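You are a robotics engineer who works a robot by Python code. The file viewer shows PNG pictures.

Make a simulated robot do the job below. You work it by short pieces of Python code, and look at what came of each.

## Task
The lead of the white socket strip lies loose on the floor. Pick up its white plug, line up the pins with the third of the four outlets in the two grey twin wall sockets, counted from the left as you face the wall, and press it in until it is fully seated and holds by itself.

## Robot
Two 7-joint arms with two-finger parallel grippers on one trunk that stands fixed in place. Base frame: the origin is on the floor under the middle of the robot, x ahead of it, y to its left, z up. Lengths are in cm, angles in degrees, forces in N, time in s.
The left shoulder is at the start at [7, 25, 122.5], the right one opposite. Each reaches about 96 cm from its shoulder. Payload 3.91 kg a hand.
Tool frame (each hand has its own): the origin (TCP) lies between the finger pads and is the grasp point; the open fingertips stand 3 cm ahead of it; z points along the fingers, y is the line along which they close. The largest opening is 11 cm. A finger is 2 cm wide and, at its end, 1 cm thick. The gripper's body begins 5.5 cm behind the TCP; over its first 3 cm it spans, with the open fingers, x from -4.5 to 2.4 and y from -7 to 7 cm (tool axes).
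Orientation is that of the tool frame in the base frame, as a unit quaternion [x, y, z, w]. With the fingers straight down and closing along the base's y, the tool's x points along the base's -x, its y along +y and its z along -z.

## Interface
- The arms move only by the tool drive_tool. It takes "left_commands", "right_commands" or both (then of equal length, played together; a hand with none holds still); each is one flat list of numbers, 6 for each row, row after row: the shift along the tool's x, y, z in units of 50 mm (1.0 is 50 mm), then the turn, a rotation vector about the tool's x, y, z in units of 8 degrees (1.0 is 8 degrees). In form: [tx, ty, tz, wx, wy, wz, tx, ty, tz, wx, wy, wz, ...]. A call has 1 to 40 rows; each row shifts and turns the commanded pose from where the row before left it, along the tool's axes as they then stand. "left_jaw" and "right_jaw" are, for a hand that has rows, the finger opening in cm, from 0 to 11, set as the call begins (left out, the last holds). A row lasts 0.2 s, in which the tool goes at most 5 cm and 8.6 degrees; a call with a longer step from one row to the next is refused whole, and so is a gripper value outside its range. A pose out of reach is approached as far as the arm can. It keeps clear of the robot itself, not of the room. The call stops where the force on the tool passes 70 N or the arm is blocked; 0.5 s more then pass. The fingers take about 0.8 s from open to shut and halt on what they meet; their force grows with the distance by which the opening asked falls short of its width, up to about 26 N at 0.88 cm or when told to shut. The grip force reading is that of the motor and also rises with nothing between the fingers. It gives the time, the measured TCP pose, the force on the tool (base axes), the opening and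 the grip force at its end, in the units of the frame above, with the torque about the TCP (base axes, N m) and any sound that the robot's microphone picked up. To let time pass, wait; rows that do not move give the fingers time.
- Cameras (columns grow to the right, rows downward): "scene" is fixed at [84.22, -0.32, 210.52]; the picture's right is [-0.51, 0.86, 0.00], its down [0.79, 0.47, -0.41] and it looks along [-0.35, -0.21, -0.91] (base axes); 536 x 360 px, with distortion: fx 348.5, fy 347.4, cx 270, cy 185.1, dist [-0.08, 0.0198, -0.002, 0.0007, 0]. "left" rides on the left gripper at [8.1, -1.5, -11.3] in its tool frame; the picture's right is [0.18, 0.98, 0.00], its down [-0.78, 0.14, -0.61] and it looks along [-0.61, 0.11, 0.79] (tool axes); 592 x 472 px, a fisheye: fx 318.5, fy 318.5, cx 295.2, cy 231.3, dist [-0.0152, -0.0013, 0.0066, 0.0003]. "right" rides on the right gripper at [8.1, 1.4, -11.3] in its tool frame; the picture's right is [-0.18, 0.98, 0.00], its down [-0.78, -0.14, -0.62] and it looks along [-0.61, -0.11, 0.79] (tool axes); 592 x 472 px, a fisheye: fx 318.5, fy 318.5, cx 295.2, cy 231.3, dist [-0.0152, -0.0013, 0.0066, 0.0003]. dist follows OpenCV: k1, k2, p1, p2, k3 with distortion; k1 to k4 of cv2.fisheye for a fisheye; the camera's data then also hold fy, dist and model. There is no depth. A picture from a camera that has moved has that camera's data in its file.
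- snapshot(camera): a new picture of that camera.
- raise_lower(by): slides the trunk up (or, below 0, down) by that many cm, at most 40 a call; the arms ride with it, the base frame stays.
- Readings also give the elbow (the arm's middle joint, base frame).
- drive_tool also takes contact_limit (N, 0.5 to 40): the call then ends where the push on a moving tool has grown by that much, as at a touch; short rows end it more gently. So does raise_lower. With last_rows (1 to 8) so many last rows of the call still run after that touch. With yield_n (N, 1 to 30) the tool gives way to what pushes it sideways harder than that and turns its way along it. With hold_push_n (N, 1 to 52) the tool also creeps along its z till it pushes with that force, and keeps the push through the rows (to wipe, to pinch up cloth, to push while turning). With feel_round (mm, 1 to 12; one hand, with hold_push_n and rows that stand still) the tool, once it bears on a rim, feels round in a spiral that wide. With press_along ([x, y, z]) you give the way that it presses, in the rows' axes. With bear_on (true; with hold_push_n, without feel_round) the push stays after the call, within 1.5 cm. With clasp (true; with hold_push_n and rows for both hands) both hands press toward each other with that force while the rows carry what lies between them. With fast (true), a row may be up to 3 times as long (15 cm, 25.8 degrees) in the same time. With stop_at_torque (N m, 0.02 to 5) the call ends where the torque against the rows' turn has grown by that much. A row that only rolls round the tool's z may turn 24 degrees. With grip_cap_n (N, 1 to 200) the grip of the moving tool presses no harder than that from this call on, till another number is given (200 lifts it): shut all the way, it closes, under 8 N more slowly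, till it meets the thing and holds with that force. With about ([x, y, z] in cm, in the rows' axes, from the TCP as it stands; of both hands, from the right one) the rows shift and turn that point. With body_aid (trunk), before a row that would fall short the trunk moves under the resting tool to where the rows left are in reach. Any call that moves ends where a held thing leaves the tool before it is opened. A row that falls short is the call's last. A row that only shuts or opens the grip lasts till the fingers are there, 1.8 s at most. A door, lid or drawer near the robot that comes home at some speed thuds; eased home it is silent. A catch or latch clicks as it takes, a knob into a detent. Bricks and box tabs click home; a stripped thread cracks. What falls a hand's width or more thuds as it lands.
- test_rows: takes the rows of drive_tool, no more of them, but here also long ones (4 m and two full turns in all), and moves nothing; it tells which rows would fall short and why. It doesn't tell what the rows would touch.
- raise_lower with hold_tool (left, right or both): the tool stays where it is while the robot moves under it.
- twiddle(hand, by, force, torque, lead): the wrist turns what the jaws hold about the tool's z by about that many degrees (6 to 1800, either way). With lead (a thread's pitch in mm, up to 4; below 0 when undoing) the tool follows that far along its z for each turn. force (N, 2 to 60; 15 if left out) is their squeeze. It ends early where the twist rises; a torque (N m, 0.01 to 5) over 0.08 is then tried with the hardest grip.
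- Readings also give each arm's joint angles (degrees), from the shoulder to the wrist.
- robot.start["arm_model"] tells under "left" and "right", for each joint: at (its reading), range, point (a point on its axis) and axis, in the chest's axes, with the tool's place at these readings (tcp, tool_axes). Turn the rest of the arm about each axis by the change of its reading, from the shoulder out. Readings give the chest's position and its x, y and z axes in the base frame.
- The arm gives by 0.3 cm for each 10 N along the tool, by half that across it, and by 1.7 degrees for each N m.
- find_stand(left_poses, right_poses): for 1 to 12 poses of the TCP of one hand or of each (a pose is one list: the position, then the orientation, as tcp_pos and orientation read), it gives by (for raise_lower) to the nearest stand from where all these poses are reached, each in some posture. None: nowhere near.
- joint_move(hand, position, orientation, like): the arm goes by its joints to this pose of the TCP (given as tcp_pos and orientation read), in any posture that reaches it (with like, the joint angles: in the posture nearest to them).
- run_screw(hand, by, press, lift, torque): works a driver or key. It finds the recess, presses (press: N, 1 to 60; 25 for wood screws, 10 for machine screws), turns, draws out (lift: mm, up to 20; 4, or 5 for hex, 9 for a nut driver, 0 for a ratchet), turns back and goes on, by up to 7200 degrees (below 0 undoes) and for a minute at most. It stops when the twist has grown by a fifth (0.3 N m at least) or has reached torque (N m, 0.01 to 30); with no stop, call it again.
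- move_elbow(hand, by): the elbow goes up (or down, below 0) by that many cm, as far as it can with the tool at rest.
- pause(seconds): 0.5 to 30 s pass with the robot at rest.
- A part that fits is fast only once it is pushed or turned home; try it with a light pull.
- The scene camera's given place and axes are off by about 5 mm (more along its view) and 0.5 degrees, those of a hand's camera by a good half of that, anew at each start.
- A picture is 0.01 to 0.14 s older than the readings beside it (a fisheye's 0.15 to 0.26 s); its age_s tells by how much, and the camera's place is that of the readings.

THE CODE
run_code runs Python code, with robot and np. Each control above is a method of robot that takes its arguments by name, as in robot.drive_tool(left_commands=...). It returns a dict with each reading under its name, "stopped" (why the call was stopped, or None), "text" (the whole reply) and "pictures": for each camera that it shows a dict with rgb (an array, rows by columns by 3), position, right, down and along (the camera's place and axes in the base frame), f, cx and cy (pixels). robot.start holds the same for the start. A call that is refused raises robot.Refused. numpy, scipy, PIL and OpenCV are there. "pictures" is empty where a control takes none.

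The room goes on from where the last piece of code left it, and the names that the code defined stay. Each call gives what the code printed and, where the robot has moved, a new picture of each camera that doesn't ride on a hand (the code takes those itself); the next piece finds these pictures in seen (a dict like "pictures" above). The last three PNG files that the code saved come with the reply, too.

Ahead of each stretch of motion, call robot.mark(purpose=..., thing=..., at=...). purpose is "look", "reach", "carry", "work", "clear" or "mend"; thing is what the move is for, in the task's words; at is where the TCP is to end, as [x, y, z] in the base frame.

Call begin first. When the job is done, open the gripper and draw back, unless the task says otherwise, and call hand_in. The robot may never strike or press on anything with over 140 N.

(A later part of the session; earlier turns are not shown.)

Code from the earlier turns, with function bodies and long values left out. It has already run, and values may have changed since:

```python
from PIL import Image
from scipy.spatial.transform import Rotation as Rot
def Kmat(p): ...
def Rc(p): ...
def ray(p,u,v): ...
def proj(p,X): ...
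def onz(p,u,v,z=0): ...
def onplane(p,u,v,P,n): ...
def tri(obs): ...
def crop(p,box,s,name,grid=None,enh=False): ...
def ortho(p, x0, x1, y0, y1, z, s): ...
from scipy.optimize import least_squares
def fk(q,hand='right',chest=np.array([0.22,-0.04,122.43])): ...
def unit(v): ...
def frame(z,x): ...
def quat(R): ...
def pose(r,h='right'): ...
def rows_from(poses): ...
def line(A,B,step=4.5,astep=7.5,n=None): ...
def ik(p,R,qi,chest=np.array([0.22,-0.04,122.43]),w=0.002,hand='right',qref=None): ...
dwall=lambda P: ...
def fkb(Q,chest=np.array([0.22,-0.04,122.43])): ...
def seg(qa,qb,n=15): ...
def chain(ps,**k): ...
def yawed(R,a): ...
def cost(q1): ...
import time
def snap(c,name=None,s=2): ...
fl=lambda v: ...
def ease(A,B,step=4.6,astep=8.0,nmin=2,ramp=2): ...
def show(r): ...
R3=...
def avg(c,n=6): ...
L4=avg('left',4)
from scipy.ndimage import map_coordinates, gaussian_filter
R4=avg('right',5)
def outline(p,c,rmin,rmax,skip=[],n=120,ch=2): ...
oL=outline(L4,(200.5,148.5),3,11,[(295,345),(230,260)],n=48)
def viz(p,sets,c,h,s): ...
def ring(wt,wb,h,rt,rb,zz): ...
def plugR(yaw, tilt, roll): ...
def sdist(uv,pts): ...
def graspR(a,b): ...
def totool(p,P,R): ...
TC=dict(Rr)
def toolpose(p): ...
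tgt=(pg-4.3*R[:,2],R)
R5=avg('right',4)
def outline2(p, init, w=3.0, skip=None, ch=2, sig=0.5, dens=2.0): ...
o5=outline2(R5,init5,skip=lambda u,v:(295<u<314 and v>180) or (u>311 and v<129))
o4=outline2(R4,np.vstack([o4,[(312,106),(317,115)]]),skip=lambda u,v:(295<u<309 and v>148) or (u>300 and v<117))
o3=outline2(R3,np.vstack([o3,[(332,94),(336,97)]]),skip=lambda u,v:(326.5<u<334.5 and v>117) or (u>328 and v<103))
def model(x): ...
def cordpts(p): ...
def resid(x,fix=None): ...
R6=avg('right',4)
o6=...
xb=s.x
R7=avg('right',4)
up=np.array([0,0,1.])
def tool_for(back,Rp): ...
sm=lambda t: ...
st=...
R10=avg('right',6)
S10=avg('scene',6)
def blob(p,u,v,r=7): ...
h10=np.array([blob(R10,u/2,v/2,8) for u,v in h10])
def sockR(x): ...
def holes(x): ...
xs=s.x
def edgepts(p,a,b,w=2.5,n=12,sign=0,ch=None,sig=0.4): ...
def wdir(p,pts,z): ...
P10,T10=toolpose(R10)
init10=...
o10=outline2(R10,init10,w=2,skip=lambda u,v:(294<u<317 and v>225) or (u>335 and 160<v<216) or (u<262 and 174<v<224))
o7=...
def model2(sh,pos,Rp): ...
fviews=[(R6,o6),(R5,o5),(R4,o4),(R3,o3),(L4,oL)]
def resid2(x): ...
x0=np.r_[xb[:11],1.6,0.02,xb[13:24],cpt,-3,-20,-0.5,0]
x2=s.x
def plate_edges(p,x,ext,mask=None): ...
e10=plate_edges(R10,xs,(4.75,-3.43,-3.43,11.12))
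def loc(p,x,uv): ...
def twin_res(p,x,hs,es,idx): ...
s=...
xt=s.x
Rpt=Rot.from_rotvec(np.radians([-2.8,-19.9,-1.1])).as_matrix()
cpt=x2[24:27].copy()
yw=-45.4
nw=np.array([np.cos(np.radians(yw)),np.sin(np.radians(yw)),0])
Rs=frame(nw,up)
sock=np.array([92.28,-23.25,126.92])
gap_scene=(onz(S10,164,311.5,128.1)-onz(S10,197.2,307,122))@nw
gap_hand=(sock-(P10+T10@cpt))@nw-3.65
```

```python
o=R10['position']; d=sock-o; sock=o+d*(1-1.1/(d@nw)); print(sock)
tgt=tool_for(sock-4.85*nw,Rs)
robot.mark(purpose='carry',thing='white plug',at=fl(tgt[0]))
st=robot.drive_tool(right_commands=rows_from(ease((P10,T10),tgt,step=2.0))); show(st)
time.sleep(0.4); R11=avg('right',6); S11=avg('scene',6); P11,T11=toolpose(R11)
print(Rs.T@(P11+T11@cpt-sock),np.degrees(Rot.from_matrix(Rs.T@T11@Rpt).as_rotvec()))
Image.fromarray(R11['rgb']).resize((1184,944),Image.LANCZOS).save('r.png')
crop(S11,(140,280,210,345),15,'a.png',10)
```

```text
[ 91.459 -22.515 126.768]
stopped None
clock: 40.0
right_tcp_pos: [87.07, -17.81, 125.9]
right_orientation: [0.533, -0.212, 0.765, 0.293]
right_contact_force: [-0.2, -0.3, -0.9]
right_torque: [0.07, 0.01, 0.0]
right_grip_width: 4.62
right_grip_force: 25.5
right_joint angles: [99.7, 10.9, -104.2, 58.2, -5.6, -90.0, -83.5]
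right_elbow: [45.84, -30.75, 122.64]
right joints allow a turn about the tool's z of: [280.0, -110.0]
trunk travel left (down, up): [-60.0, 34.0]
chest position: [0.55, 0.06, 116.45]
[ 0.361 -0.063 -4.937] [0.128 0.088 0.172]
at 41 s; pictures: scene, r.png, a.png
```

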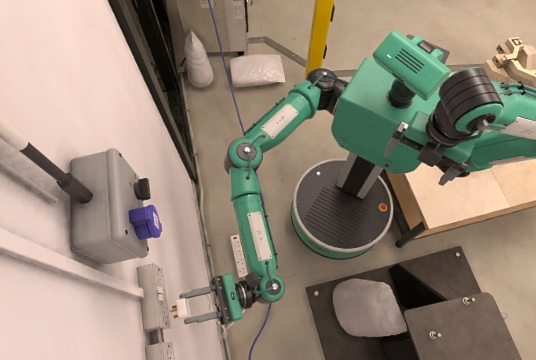

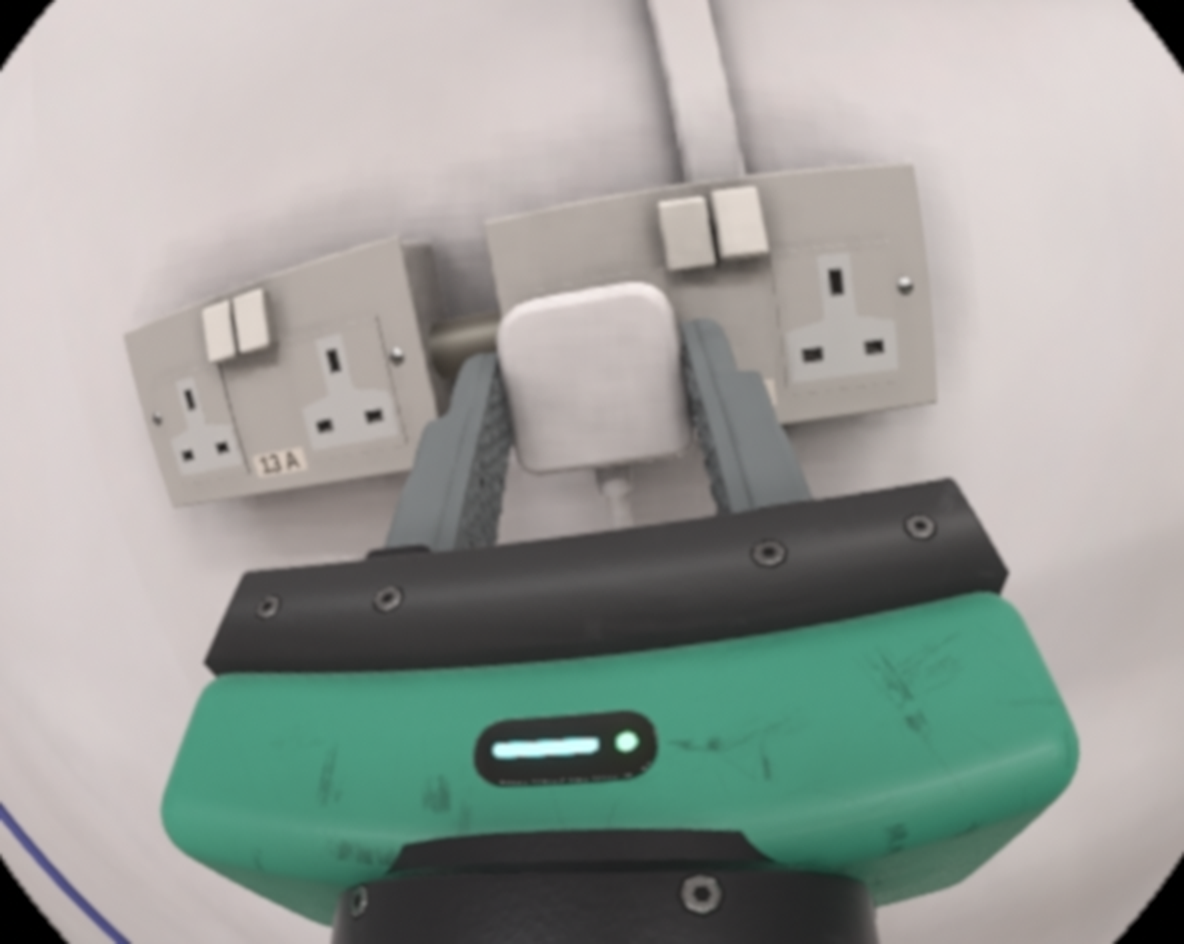

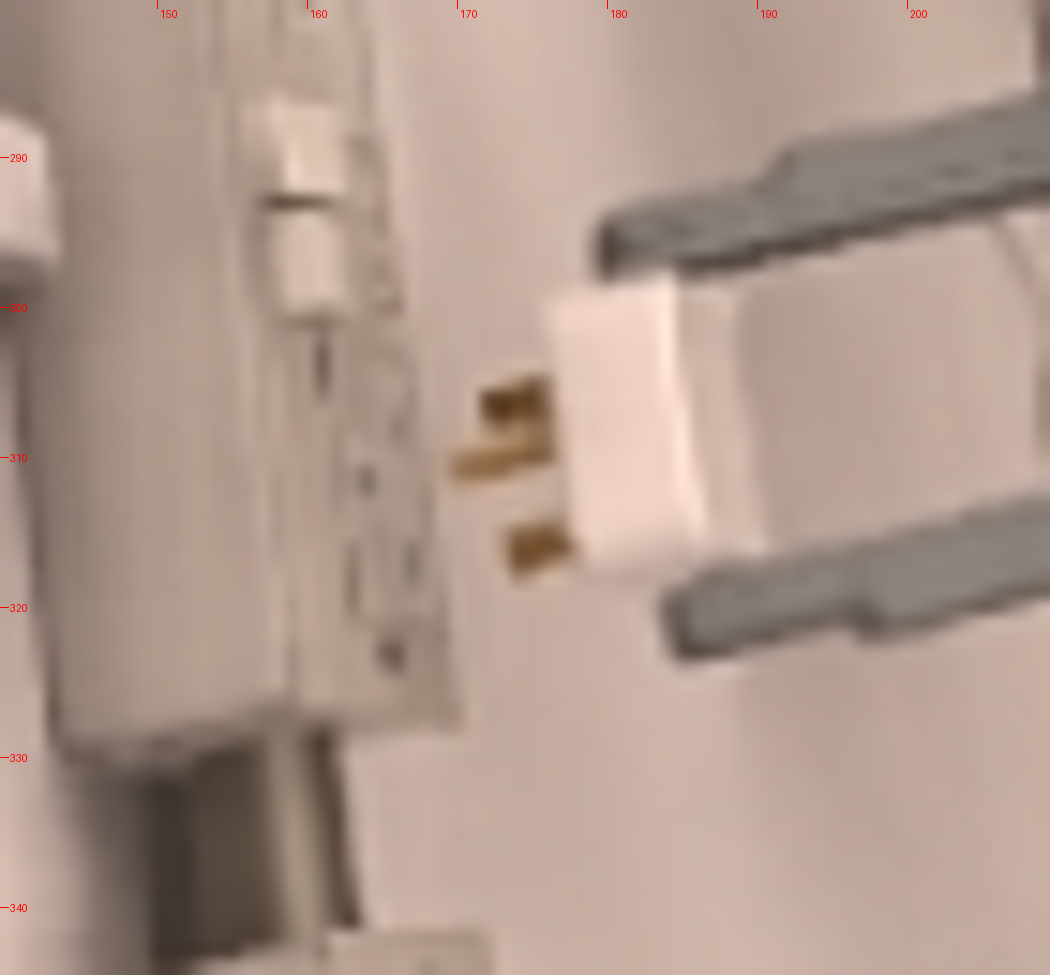

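```python
idx=[0,1,2,3,4,5,9,10,11]
h11=np.array([blob(R11,u/2,v/2,9) for u,v in [(189,398),(187,455),(222,447),(333,360),(324,425),(374,415),(836,281),(812,354),(874,346)]])
def holes2(x):
    a,b,d1,d2,dv,dz,rl=x[6:13]; pts=[]
    for k,yo in enumerate((-d2,-d2+d1,0,d1)):
        for (v,l) in [(a/2,0),(-a/2,-b/2),(-a/2,b/2)]:
            pts.append([v+((dv+np.radians(rl)*(yo+l+13)) if k<2 else 0),yo+l,dz if k<2 else 0])
    return np.array(pts)
def shifted(p,d):
    q=dict(p); q['position']=p['position']+d[:3]; R=Rot.from_rotvec(np.radians(d[3:6])).as_matrix()
    for k in ('right','down','along'): q[k]=R@p[k]
    return q
def f(x):
    H=holes2(x)@sockR(x).T+x[:3]
    return np.r_[(proj(shifted(R10,x[13:19]),H)-h10).ravel()/.2,(proj(R11,H[idx])-h11).ravel()/.2,x[13:16]/0.12,x[16:19]/0.1,x[11]/0.2,x[12]/0.5]
s=least_squares(f,np.r_[sock,-45.4,0,0,2.22,2.12,7.3,17,.3,0,0,np.zeros(6)]); x3=s.x; print(s.cost,x3.round(3)); print(np.sqrt(np.diag(np.linalg.inv(s.jac.T@s.jac))).round(2))
Rk=sockR(x3); Rp=T11@Rpt
o11=outline2(R11,init10,w=2,skip=lambda u,v:(v>160)); print('plug moved px',(sdist(proj(TC,model2(x2[6:13],x2[24:27],Rot.from_rotvec(np.radians(x2[27:30])).as_matrix())),o11)).round(1))
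print('ring',Rk.T@(P11+T11@cpt-x3[:3]),'tips',Rk.T@(P11+T11@cpt+3.65*Rp[:,2]-x3[:3]),np.degrees(Rot.from_matrix(Rk.T@Rp).as_rotvec()))
# scene: earth pin tip against earth slot
eh=onz(S11,*blob(S11,164,311.5,2),127.9); scr=[onz(S11,*blob(S11,u,v,2),127.45) for u,v in [(165.5,323),(158.5,269)]]
print('screws',[Rs.T@(q-eh) for q in scr], loc(R11,x3,[(452.5,142.5)]),loc(shifted(R10,x3[13:19]),x3,[(260,86.5),(412,68)]))
for dz in (0,0.4): print(dz,Rs.T@(onz(S11,169.4,310.9,127.9+dz)-eh),Rs.T@(onz(S11,171.4,306.9,125.7+dz)-eh),Rs.T@(onz(S11,173.2,316.6,125.7+dz)-eh))
```

```text
3.318137310320427 [ 92.18  -23.138 127.06  -44.779  -0.268  -0.116   2.335   2.228   7.697
  17.842   0.334   0.058  -0.057  -0.115   0.114   0.137   0.001  -0.071
   0.014]
[0.25 0.2  0.04 0.21 0.44 0.1  0.04 0.03 0.12 0.27 0.03 0.12 0.12 0.06
 0.07 0.09 0.08 0.08 0.08]
plug moved px [ 0.  -0.1  0.7  0.5 -0.1 -0.1  0.1  0.3  0.2  0.2  0.2  0.1  0.2 -0.1
 -0.3  0.   0.1  0.  -0.   0.1  0.2 -0.1 -0.3 -0.2 -0.1 -0.   0.2  0.2
  0.1 -0.1 -0.1  0.2  0.  -0.1 -0.1 -0.  -0.2 -0.3 -0.2 -0.1 -0.1  0.
  0.3  0.3  0.2  0.3  0.3 -0.  -0.1  0.   0.2  0.3]
ring [ 0.041 -0.052 -5.887] tips [ 0.063 -0.02  -2.238] [-0.493  0.356  0.288]
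screws [array([-0.45 , -2.608,  0.055]), array([-0.45 ,  9.991,  0.106])] [[ 0.784 10.21  -0.   ]] [[ 0.825 -2.51  -0.   ]
 [ 0.798 10.191  0.   ]]
0 [ 0.    -0.206 -1.252] [-2.2    0.871 -1.285] [-2.2   -1.39  -1.384]
0.4 [ 0.4   -0.258 -1.354] [-1.8    0.816 -1.383] [-1.8   -1.435 -1.481]
at 41 s; pictures: none, as the robot has not moved
```

```python
yw=-45.1; nw=np.array([np.cos(np.radians(yw)),np.sin(np.radians(yw)),0]); Rs=frame(nw,up)
def wrows(T,ds): return fl(np.concatenate([np.r_[T.T@(Rs@np.array(d))/5,0,0,0] for d in ds]))
robot.mark(purpose='work',thing='white plug',at=fl(P11+Rs@[0.1,0.12,3.2]))
st=robot.drive_tool(right_commands=wrows(T11,[(0.06,0.06,0.4),(0.06,0.06,0.4)]+[(0,0,0.2)]*8),contact_limit=5); show(st)
def look():
    time.sleep(0.4); Rn=avg('right',4); Sn=avg('scene',5); P,T=toolpose(Rn)
    H=holes2(x3)@sockR(x3).T+x3[:3]; hs=np.array([blob(Rn,u,v,9) for u,v in proj(Rn,H[idx])])
    s=least_squares(lambda d:np.r_[(proj(shifted(Rn,d),H[idx])-hs).ravel()/.2,d[3:]/0.15],np.zeros(6))
    Pv,Tv=toolpose(shifted(Rn,s.x))
    print('moved by readings',Rs.T@(P-P11),'by sight',Rs.T@(Pv-P11),'turn',np.degrees(Rot.from_matrix(Rs.T@T@Rpt).as_rotvec()),round(s.cost,1))
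    crop(Rn,(180,60,480,290),4,'r.png',20); crop(Sn,(140,280,210,345),15,'a.png',10)
    return Rn,Sn,P,T
R12,S12,P12,T12=look()
```

```text
stopped stopped in row 8 (right hand): the force on the tool changed by as much as was asked; the commanded pose now lies on the row's line, as far along as the tool got
clock: 43.5
right_tcp_pos: [88.02, -18.78, 125.84]
right_orientation: [0.533, -0.211, 0.765, 0.293]
right_contact_force: [-1.1, 1.7, -1.6]
right_torque: [0.01, -0.04, 0.03]
right_grip_width: 4.62
right_grip_force: 25.9
right_joint angles: [99.3, 10.9, -104.1, 55.8, -6.0, -87.7, -83.1]
right_elbow: [45.98, -30.76, 122.23]
right joints allow a turn about the tool's z of: [280.0, -110.0]
trunk travel left (down, up): [-60.0, 34.0]
chest position: [0.53, 0.09, 116.45]
stopped in row 8 (right hand): the force on the tool changed by as much as was asked; the commanded pose now lies on the row's line, as far along as the tool got
moved by readings [-0.047  0.081  1.514] by sight [-0.027  0.027  1.466] turn [-0.117  0.242  0.11 ] 2.5
at 44 s; pictures: scene, r.png, a.png
```

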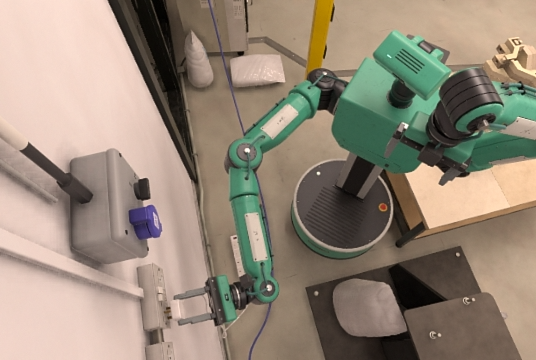

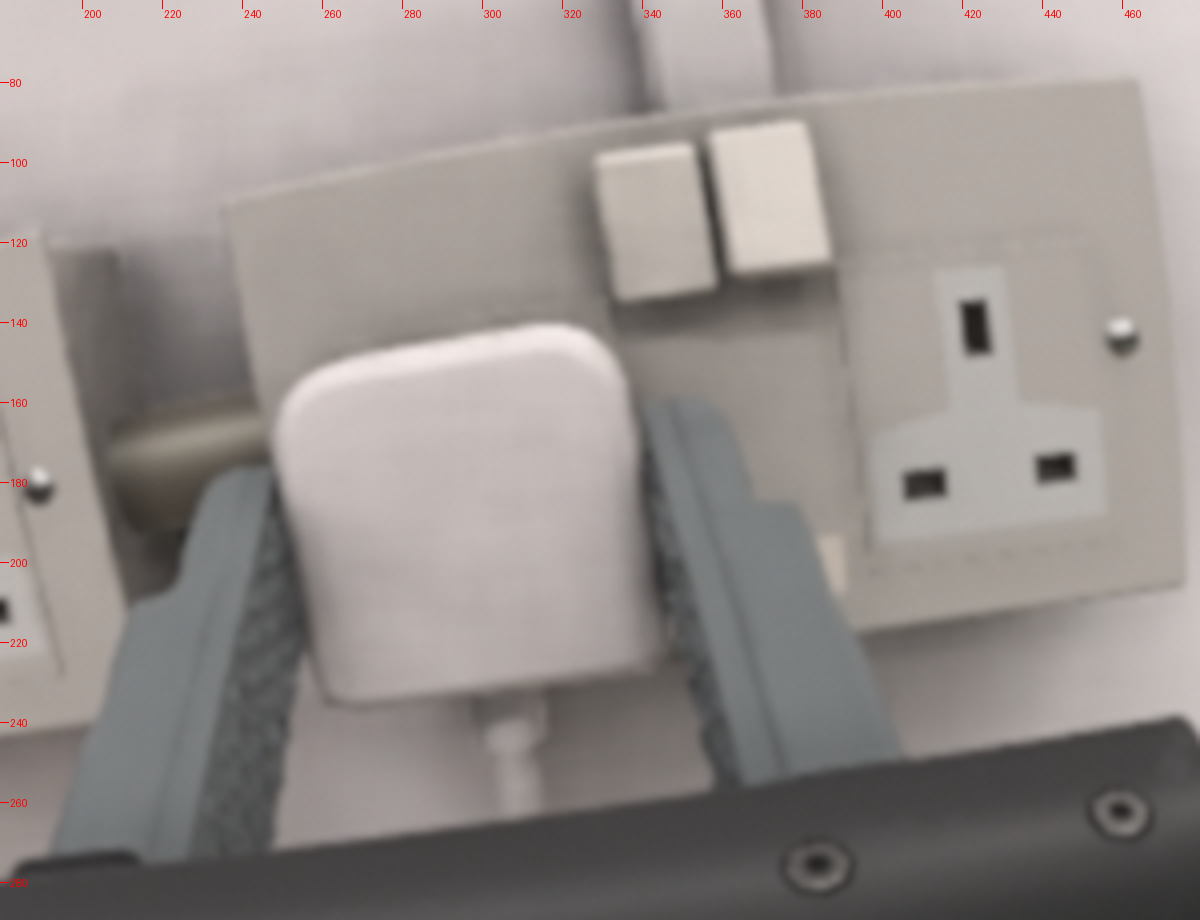

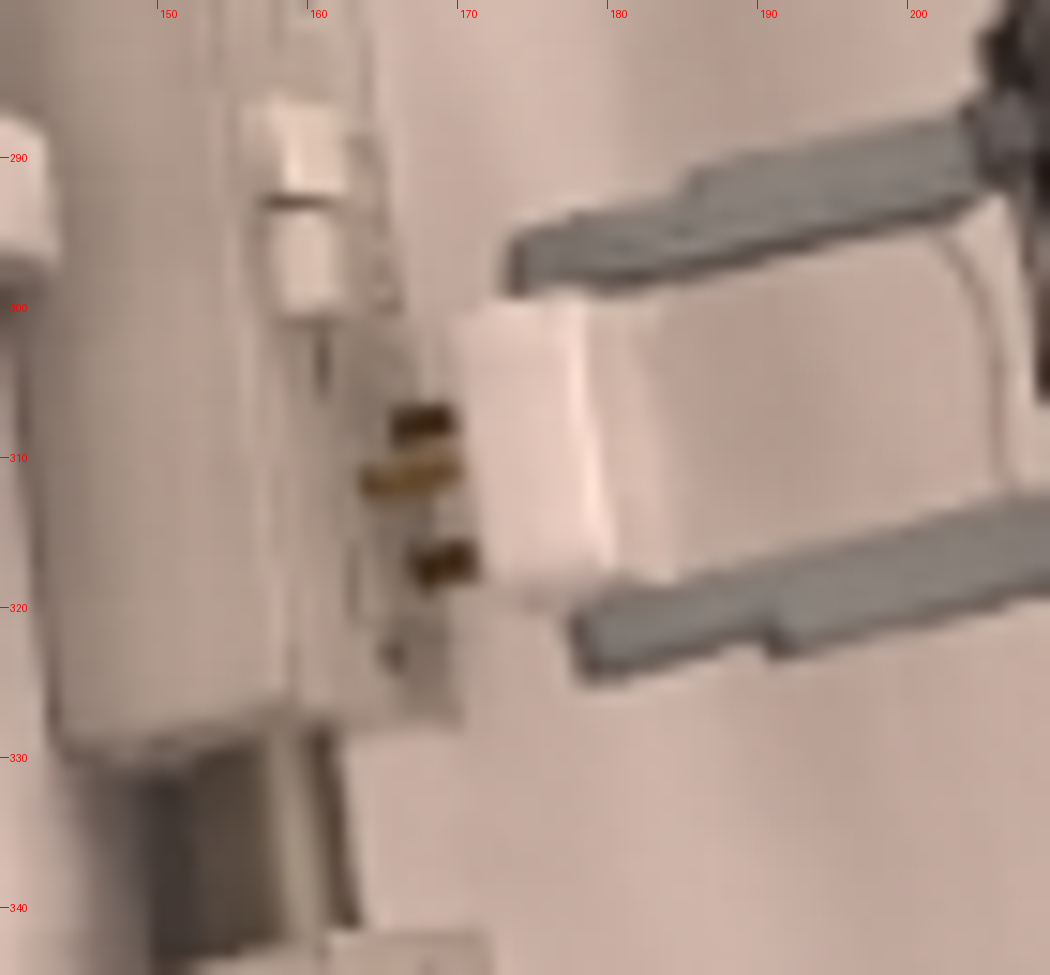

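```python
st=robot.drive_tool(right_commands=[0.]*6*5,hold_push_n=26,feel_round=4,press_along=fl(T12.T@nw)); show(st)
R13,S13,P13,T13=look()
```

```text
stopped stopped in row 5 (right hand): it sank and bears again, or is held from two sides; the commanded pose is now the measured one
clock: 50.2
right_tcp_pos: [89.28, -20.1, 125.9]
right_orientation: [0.537, -0.213, 0.756, 0.306]
right_contact_force: [-2.5, 5.6, 1.8]
right_mean force: [-8.09, 7.69, -1.59]
right_torque: [0.03, 0.02, -0.01]
right_grip_width: 4.56
right_grip_force: 25.5
right_joint angles: [98.5, 10.1, -103.2, 51.7, -6.0, -85.5, -84.5]
right_elbow: [46.38, -30.06, 121.99]
right joints allow a turn about the tool's z of: [280.0, -100.0]
the right tool went since the first touch: [1.17, -1.29, -0.04]
trunk travel left (down, up): [-60.0, 34.0]
chest position: [0.41, -0.02, 116.37]
heard: snap
stopped in row 5 (right hand): it sank and bears again, or is held from two sides; the commanded pose is now the measured one
moved by readings [-0.171  0.054  3.089] by sight [-0.049  0.11   3.247] turn [-1.573 -0.526 -0.935] 6.6
at 50 s; pictures: scene, r.png, a.png
```

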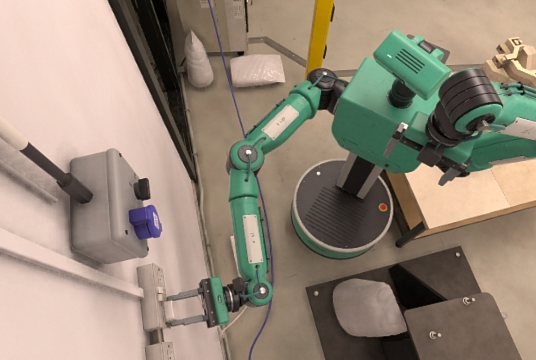

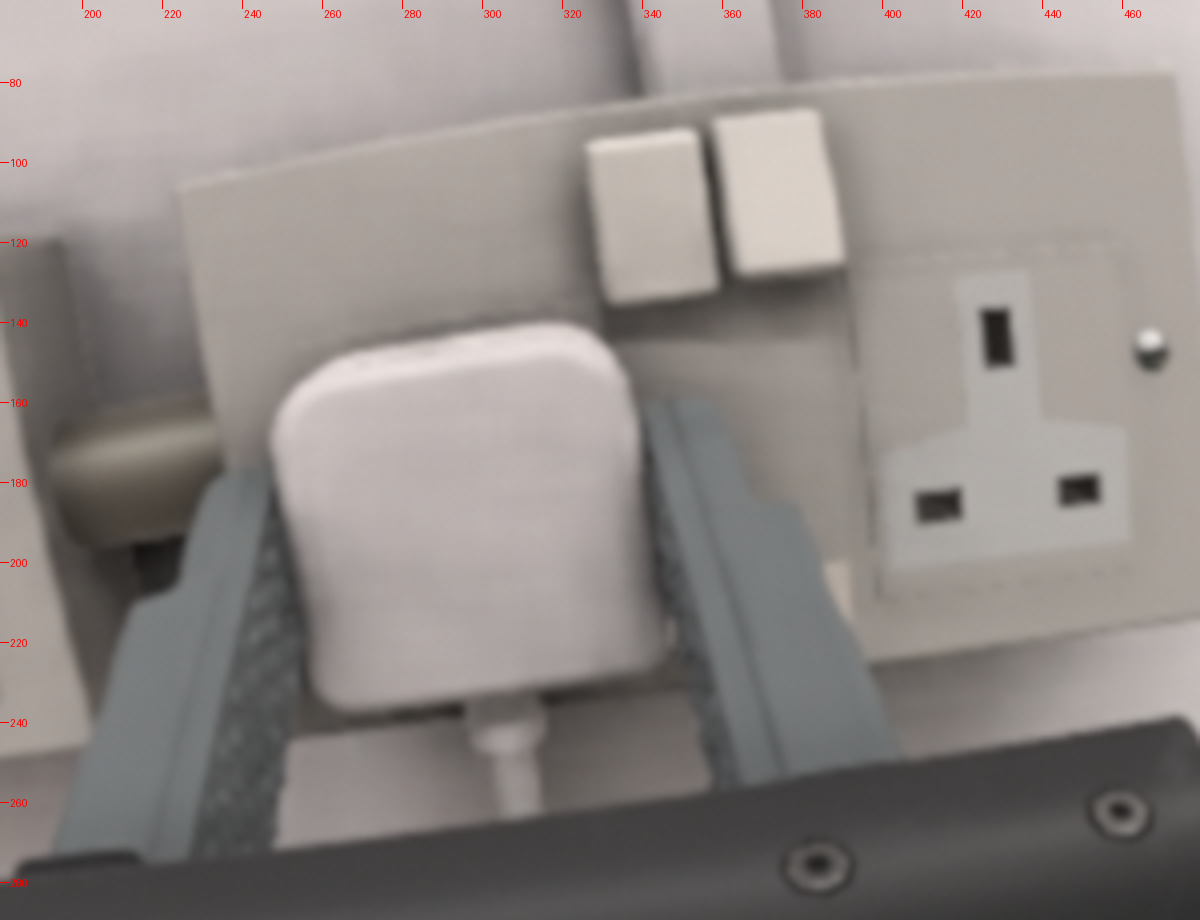

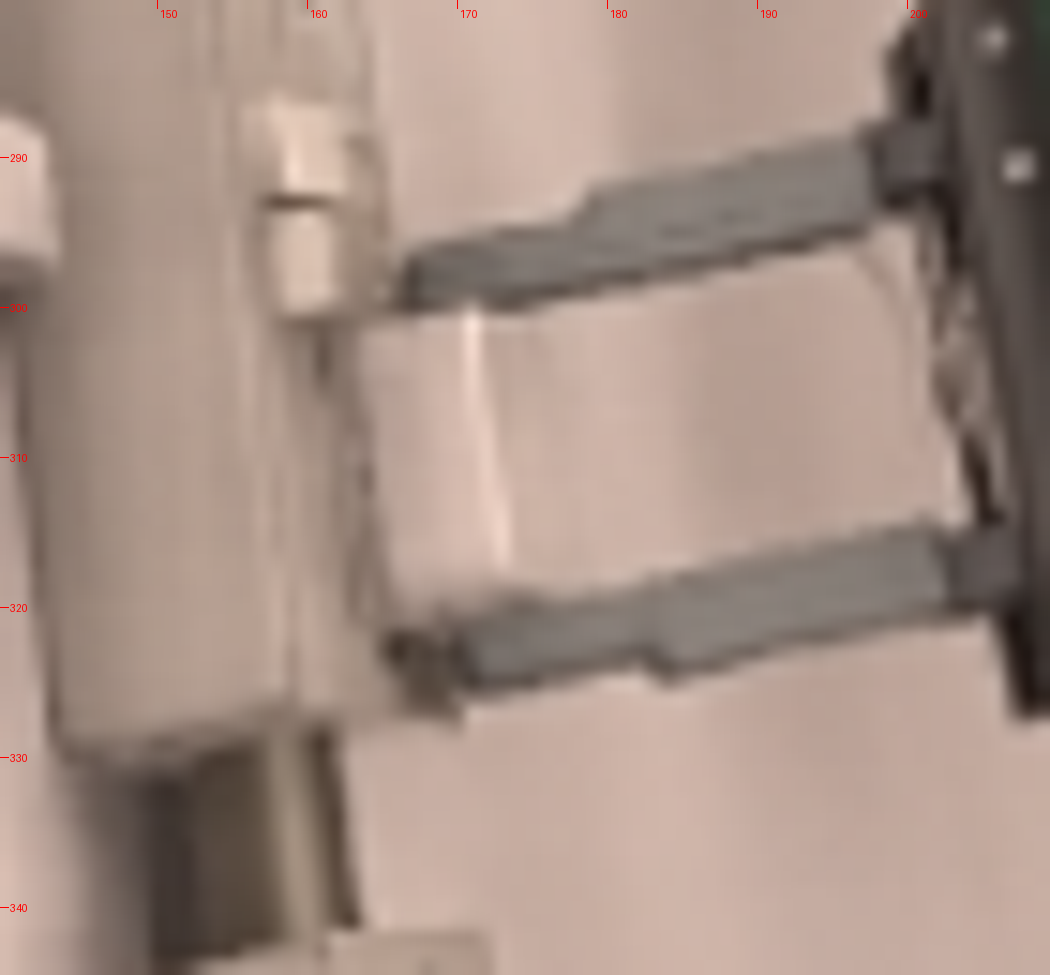

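```python
S13=avg('scene',12)
def prof(p,lat=(-1.6,1.6),z=129.2):
    ds=np.arange(-5,1.5,0.1); e0=onz(S11,163.8,311.5,128.15)
    out=[]
    for d in ds:
        pts=np.array([e0+Rs@[z-128.15,l,d] for l in np.linspace(*lat,15)]); uv=proj(p,pts)
        out.append(map_coordinates(p['rgb'].astype(float).mean(2),[uv[:,1],uv[:,0]],order=3).mean())
    return ds,np.array(out)
from PIL import ImageDraw
def plot(curves,name):
    im=Image.new('RGB',(1300,700),'white'); d=ImageDraw.Draw(im)
    for x in np.arange(-5,1.5,0.5): d.line([((x+5)*200,0),((x+5)*200,700)],fill=(220,220,220)); d.text(((x+5)*200+2,2),str(x),fill='black')
    for (ds,v),c in curves: d.line([((a+5)*200,700-(b-50)*3.6) for a,b in zip(ds,v)],fill=c,width=2)
    im.save(name)
plot([(prof(S10),'gray'),(prof(S12),'blue'),(prof(S12,(-.1,.1)),'cyan'),(prof(S13),'red'),(prof(S13,(-.1,.1)),'orange'),(prof(S10,(-.1,.1)),'black')],'b.png')
def inhand(p):
    o=outline2(p,init10,w=3,skip=lambda u,v:(292<u<319 and v>222) or (u>335 and 160<v<216) or (u<262 and 174<v<224))
    s=least_squares(lambda x:(sdist(proj(TC,model2(x2[6:13],x[:3],Rot.from_rotvec(np.radians(x[3:])).as_matrix())),o)-0.2)/0.3,x2[24:30],loss='soft_l1'); return s.x
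print(x2[24:30],inhand(R12),inhand(R13))
crop(S13,(152,292,184,332),26,'a.png',5,enh=True)
```

```text
[  0.443   0.106   1.832  -2.607 -19.863  -1.208] [  0.328   0.02    2.137  -6.35  -20.392  -1.754] [  0.466   0.139   1.769  -0.616 -18.779  -0.412]
at 50 s; pictures: b.png, a.png
```

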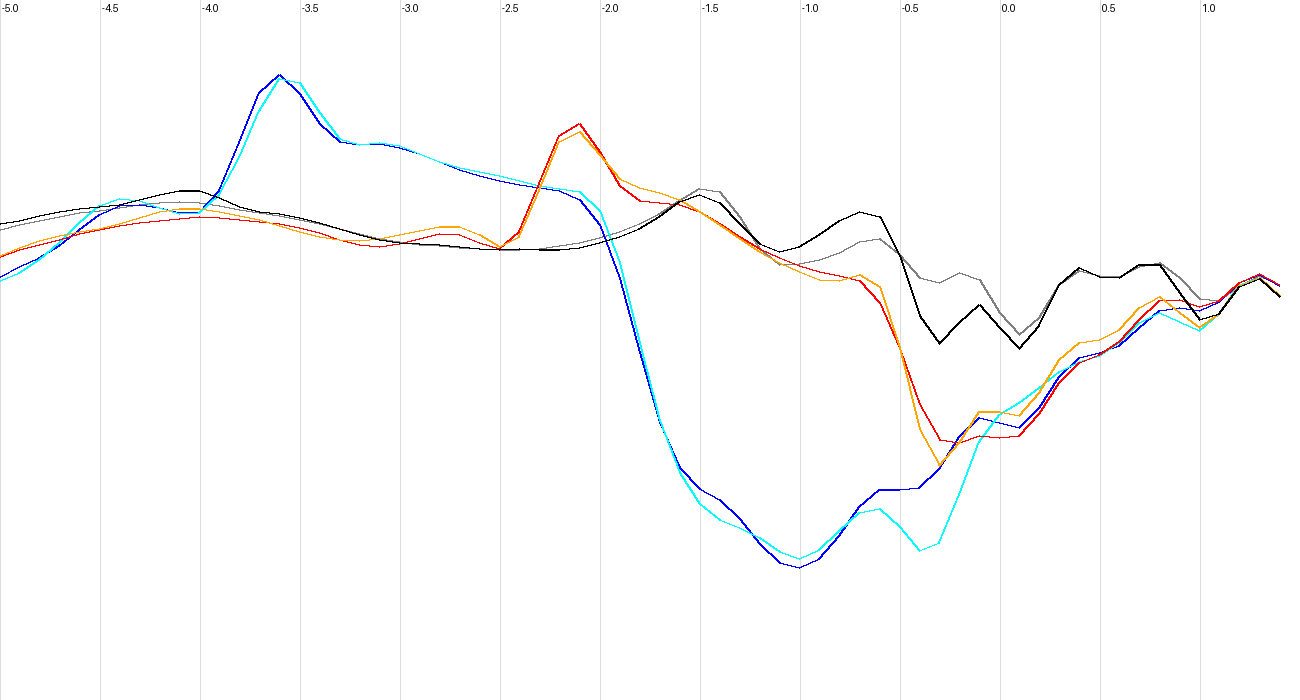

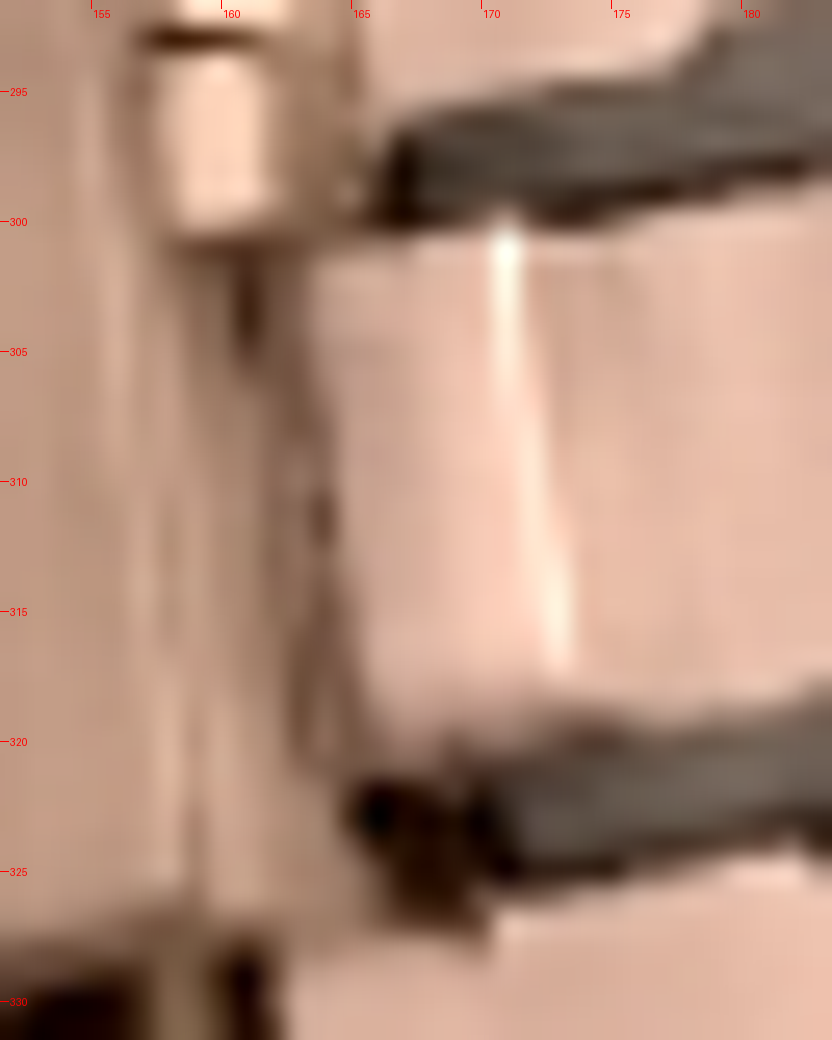

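```python
robot.mark(purpose='work',thing='white plug',at=fl(P13+0.4*nw))
st=robot.drive_tool(right_commands=[0.]*6*10,hold_push_n=38,press_along=fl(T13.T@nw)); show(st)
R14,S14,P14,T14=look(); print(inhand(R14))
plot([(prof(S10),'gray'),(prof(S13),'blue'),(prof(S13,(-.1,.1)),'cyan'),(prof(S14),'red'),(prof(S14,(-.1,.1)),'orange'),(prof(S10,(-.1,.1)),'black')],'b.png')
```

```text
stopped None
clock: 52.5
right_tcp_pos: [89.51, -20.33, 125.96]
right_orientation: [0.536, -0.218, 0.754, 0.31]
right_contact_force: [-34.4, 20.5, -1.3]
right_mean force: [-26.57, 15.41, -1.29]
right_torque: [0.21, 0.05, -0.71]
right_grip_width: 4.57
right_grip_force: 25.3
right_joint angles: [97.6, 8.9, -103.0, 47.7, -6.1, -83.7, -84.1]
right_elbow: [46.69, -28.92, 121.42]
right joints allow a turn about the tool's z of: [270.0, -100.0]
trunk travel left (down, up): [-60.0, 34.0]
chest position: [-0.17, 0.34, 116.43]
moved by readings [-0.074  0.088  3.692] by sight [0.037 0.029 3.721] turn [-2.423 -0.547 -0.617] 5.7
[  0.477   0.144   1.665  -0.775 -21.187  -0.408]
at 52 s; pictures: scene, r.png, a.png, b.png
```

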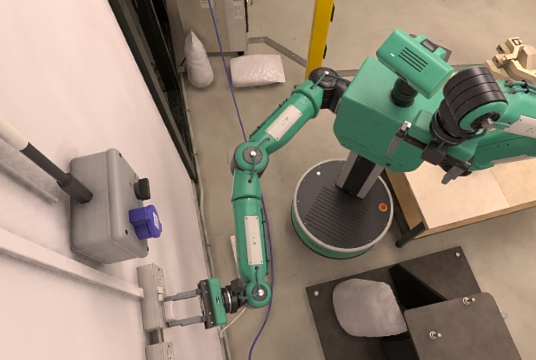

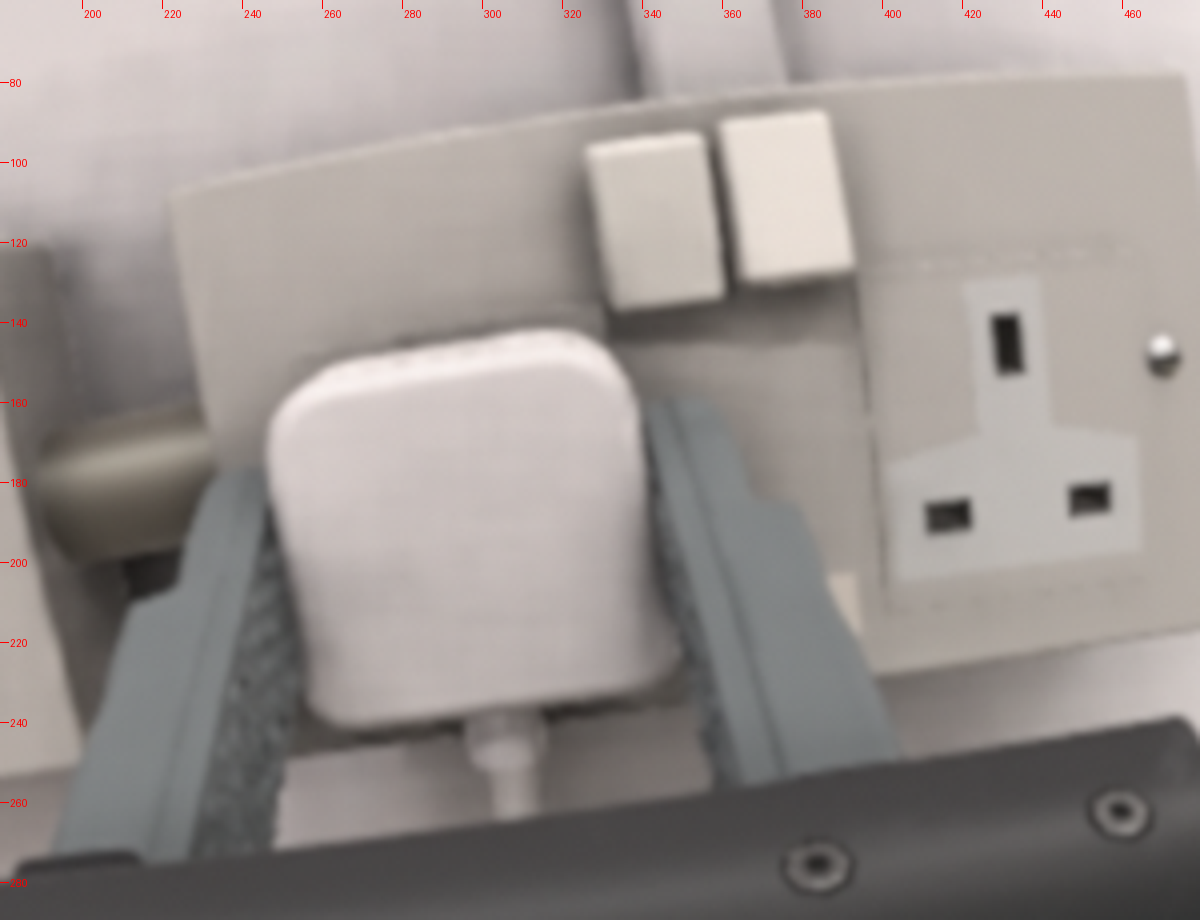

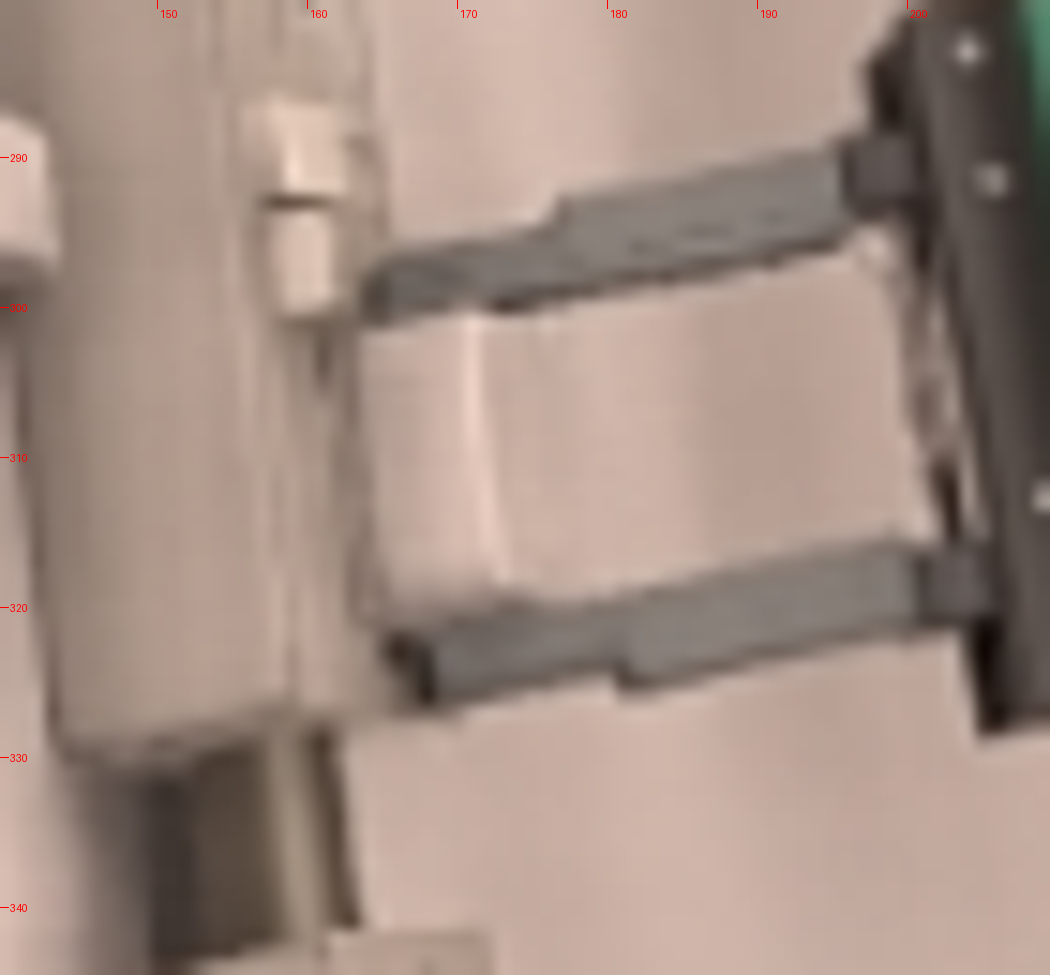

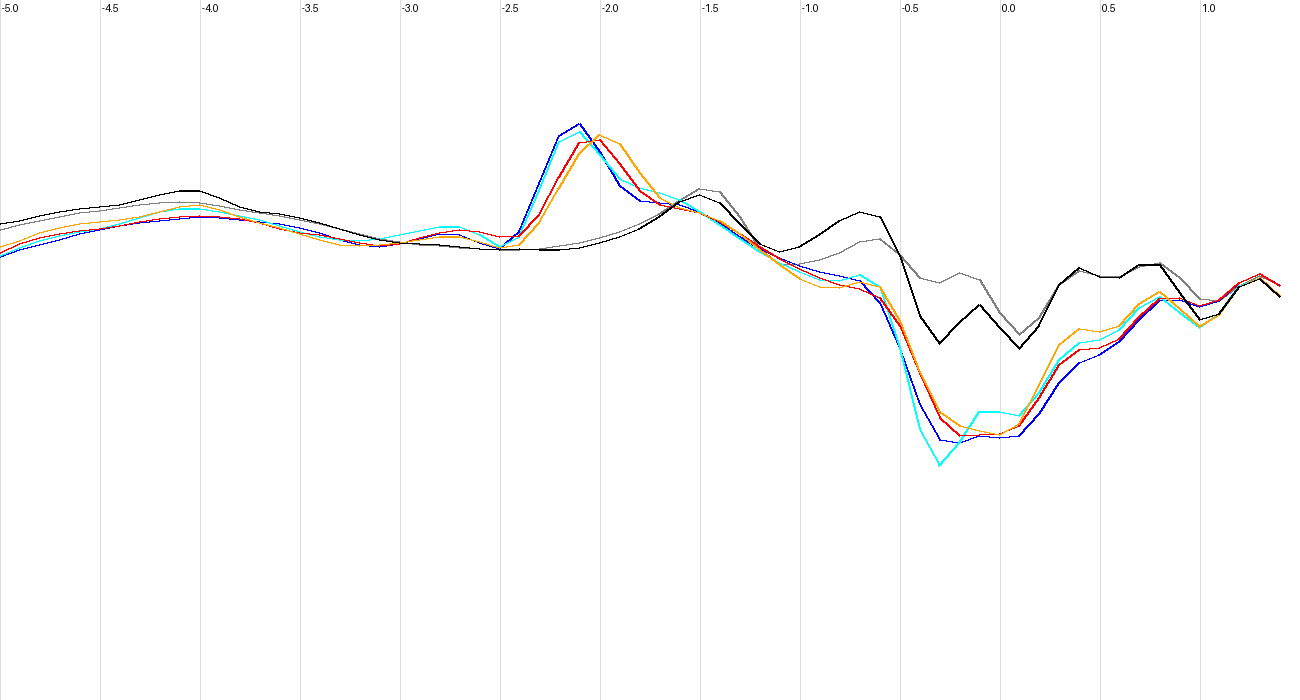

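```python
robot.mark(purpose='work',thing='white plug',at=fl(P14-0.1*nw))
st=robot.drive_tool(right_commands=[0.]*6*9,hold_push_n=6,press_along=fl(-T14.T@nw)); show(st)
print('force in socket axes',Rs.T@np.array(st['right_contact_force']))
R15,S15,P15,T15=look(); print(inhand(R15))
plot([(prof(S10),'gray'),(prof(S11),'green'),(prof(S13),'blue'),(prof(S14),'cyan'),(prof(S15),'red'),(prof(S15,(-.1,.1)),'orange')],'b.png')
```

```text
stopped None
clock: 54.5
right_tcp_pos: [89.46, -20.5, 125.9]
right_orientation: [0.538, -0.211, 0.758, 0.302]
right_contact_force: [9.7, 0.9, 5.4]
right_mean force: [0.54, 5.0, 5.38]
right_torque: [-0.08, -0.07, 0.26]
right_grip_width: 4.57
right_grip_force: 25.4
right_joint angles: [98.4, 10.6, -102.7, 52.0, -6.7, -85.0, -84.5]
right_elbow: [46.27, -30.52, 122.02]
right joints allow a turn about the tool's z of: [280.0, -100.0]
trunk travel left (down, up): [-60.0, 34.0]
chest position: [0.59, 0.04, 116.44]
force in socket axes [ 5.4   -7.506  6.209]
moved by readings [-0.026  0.131  3.631] by sight [0.029 0.152 3.655] turn [-1.158 -0.479 -0.786] 7.2
[  0.428   0.069   1.701  -3.642 -19.774  -1.457]
at 54 s; pictures: scene, r.png, a.png, b.png
```

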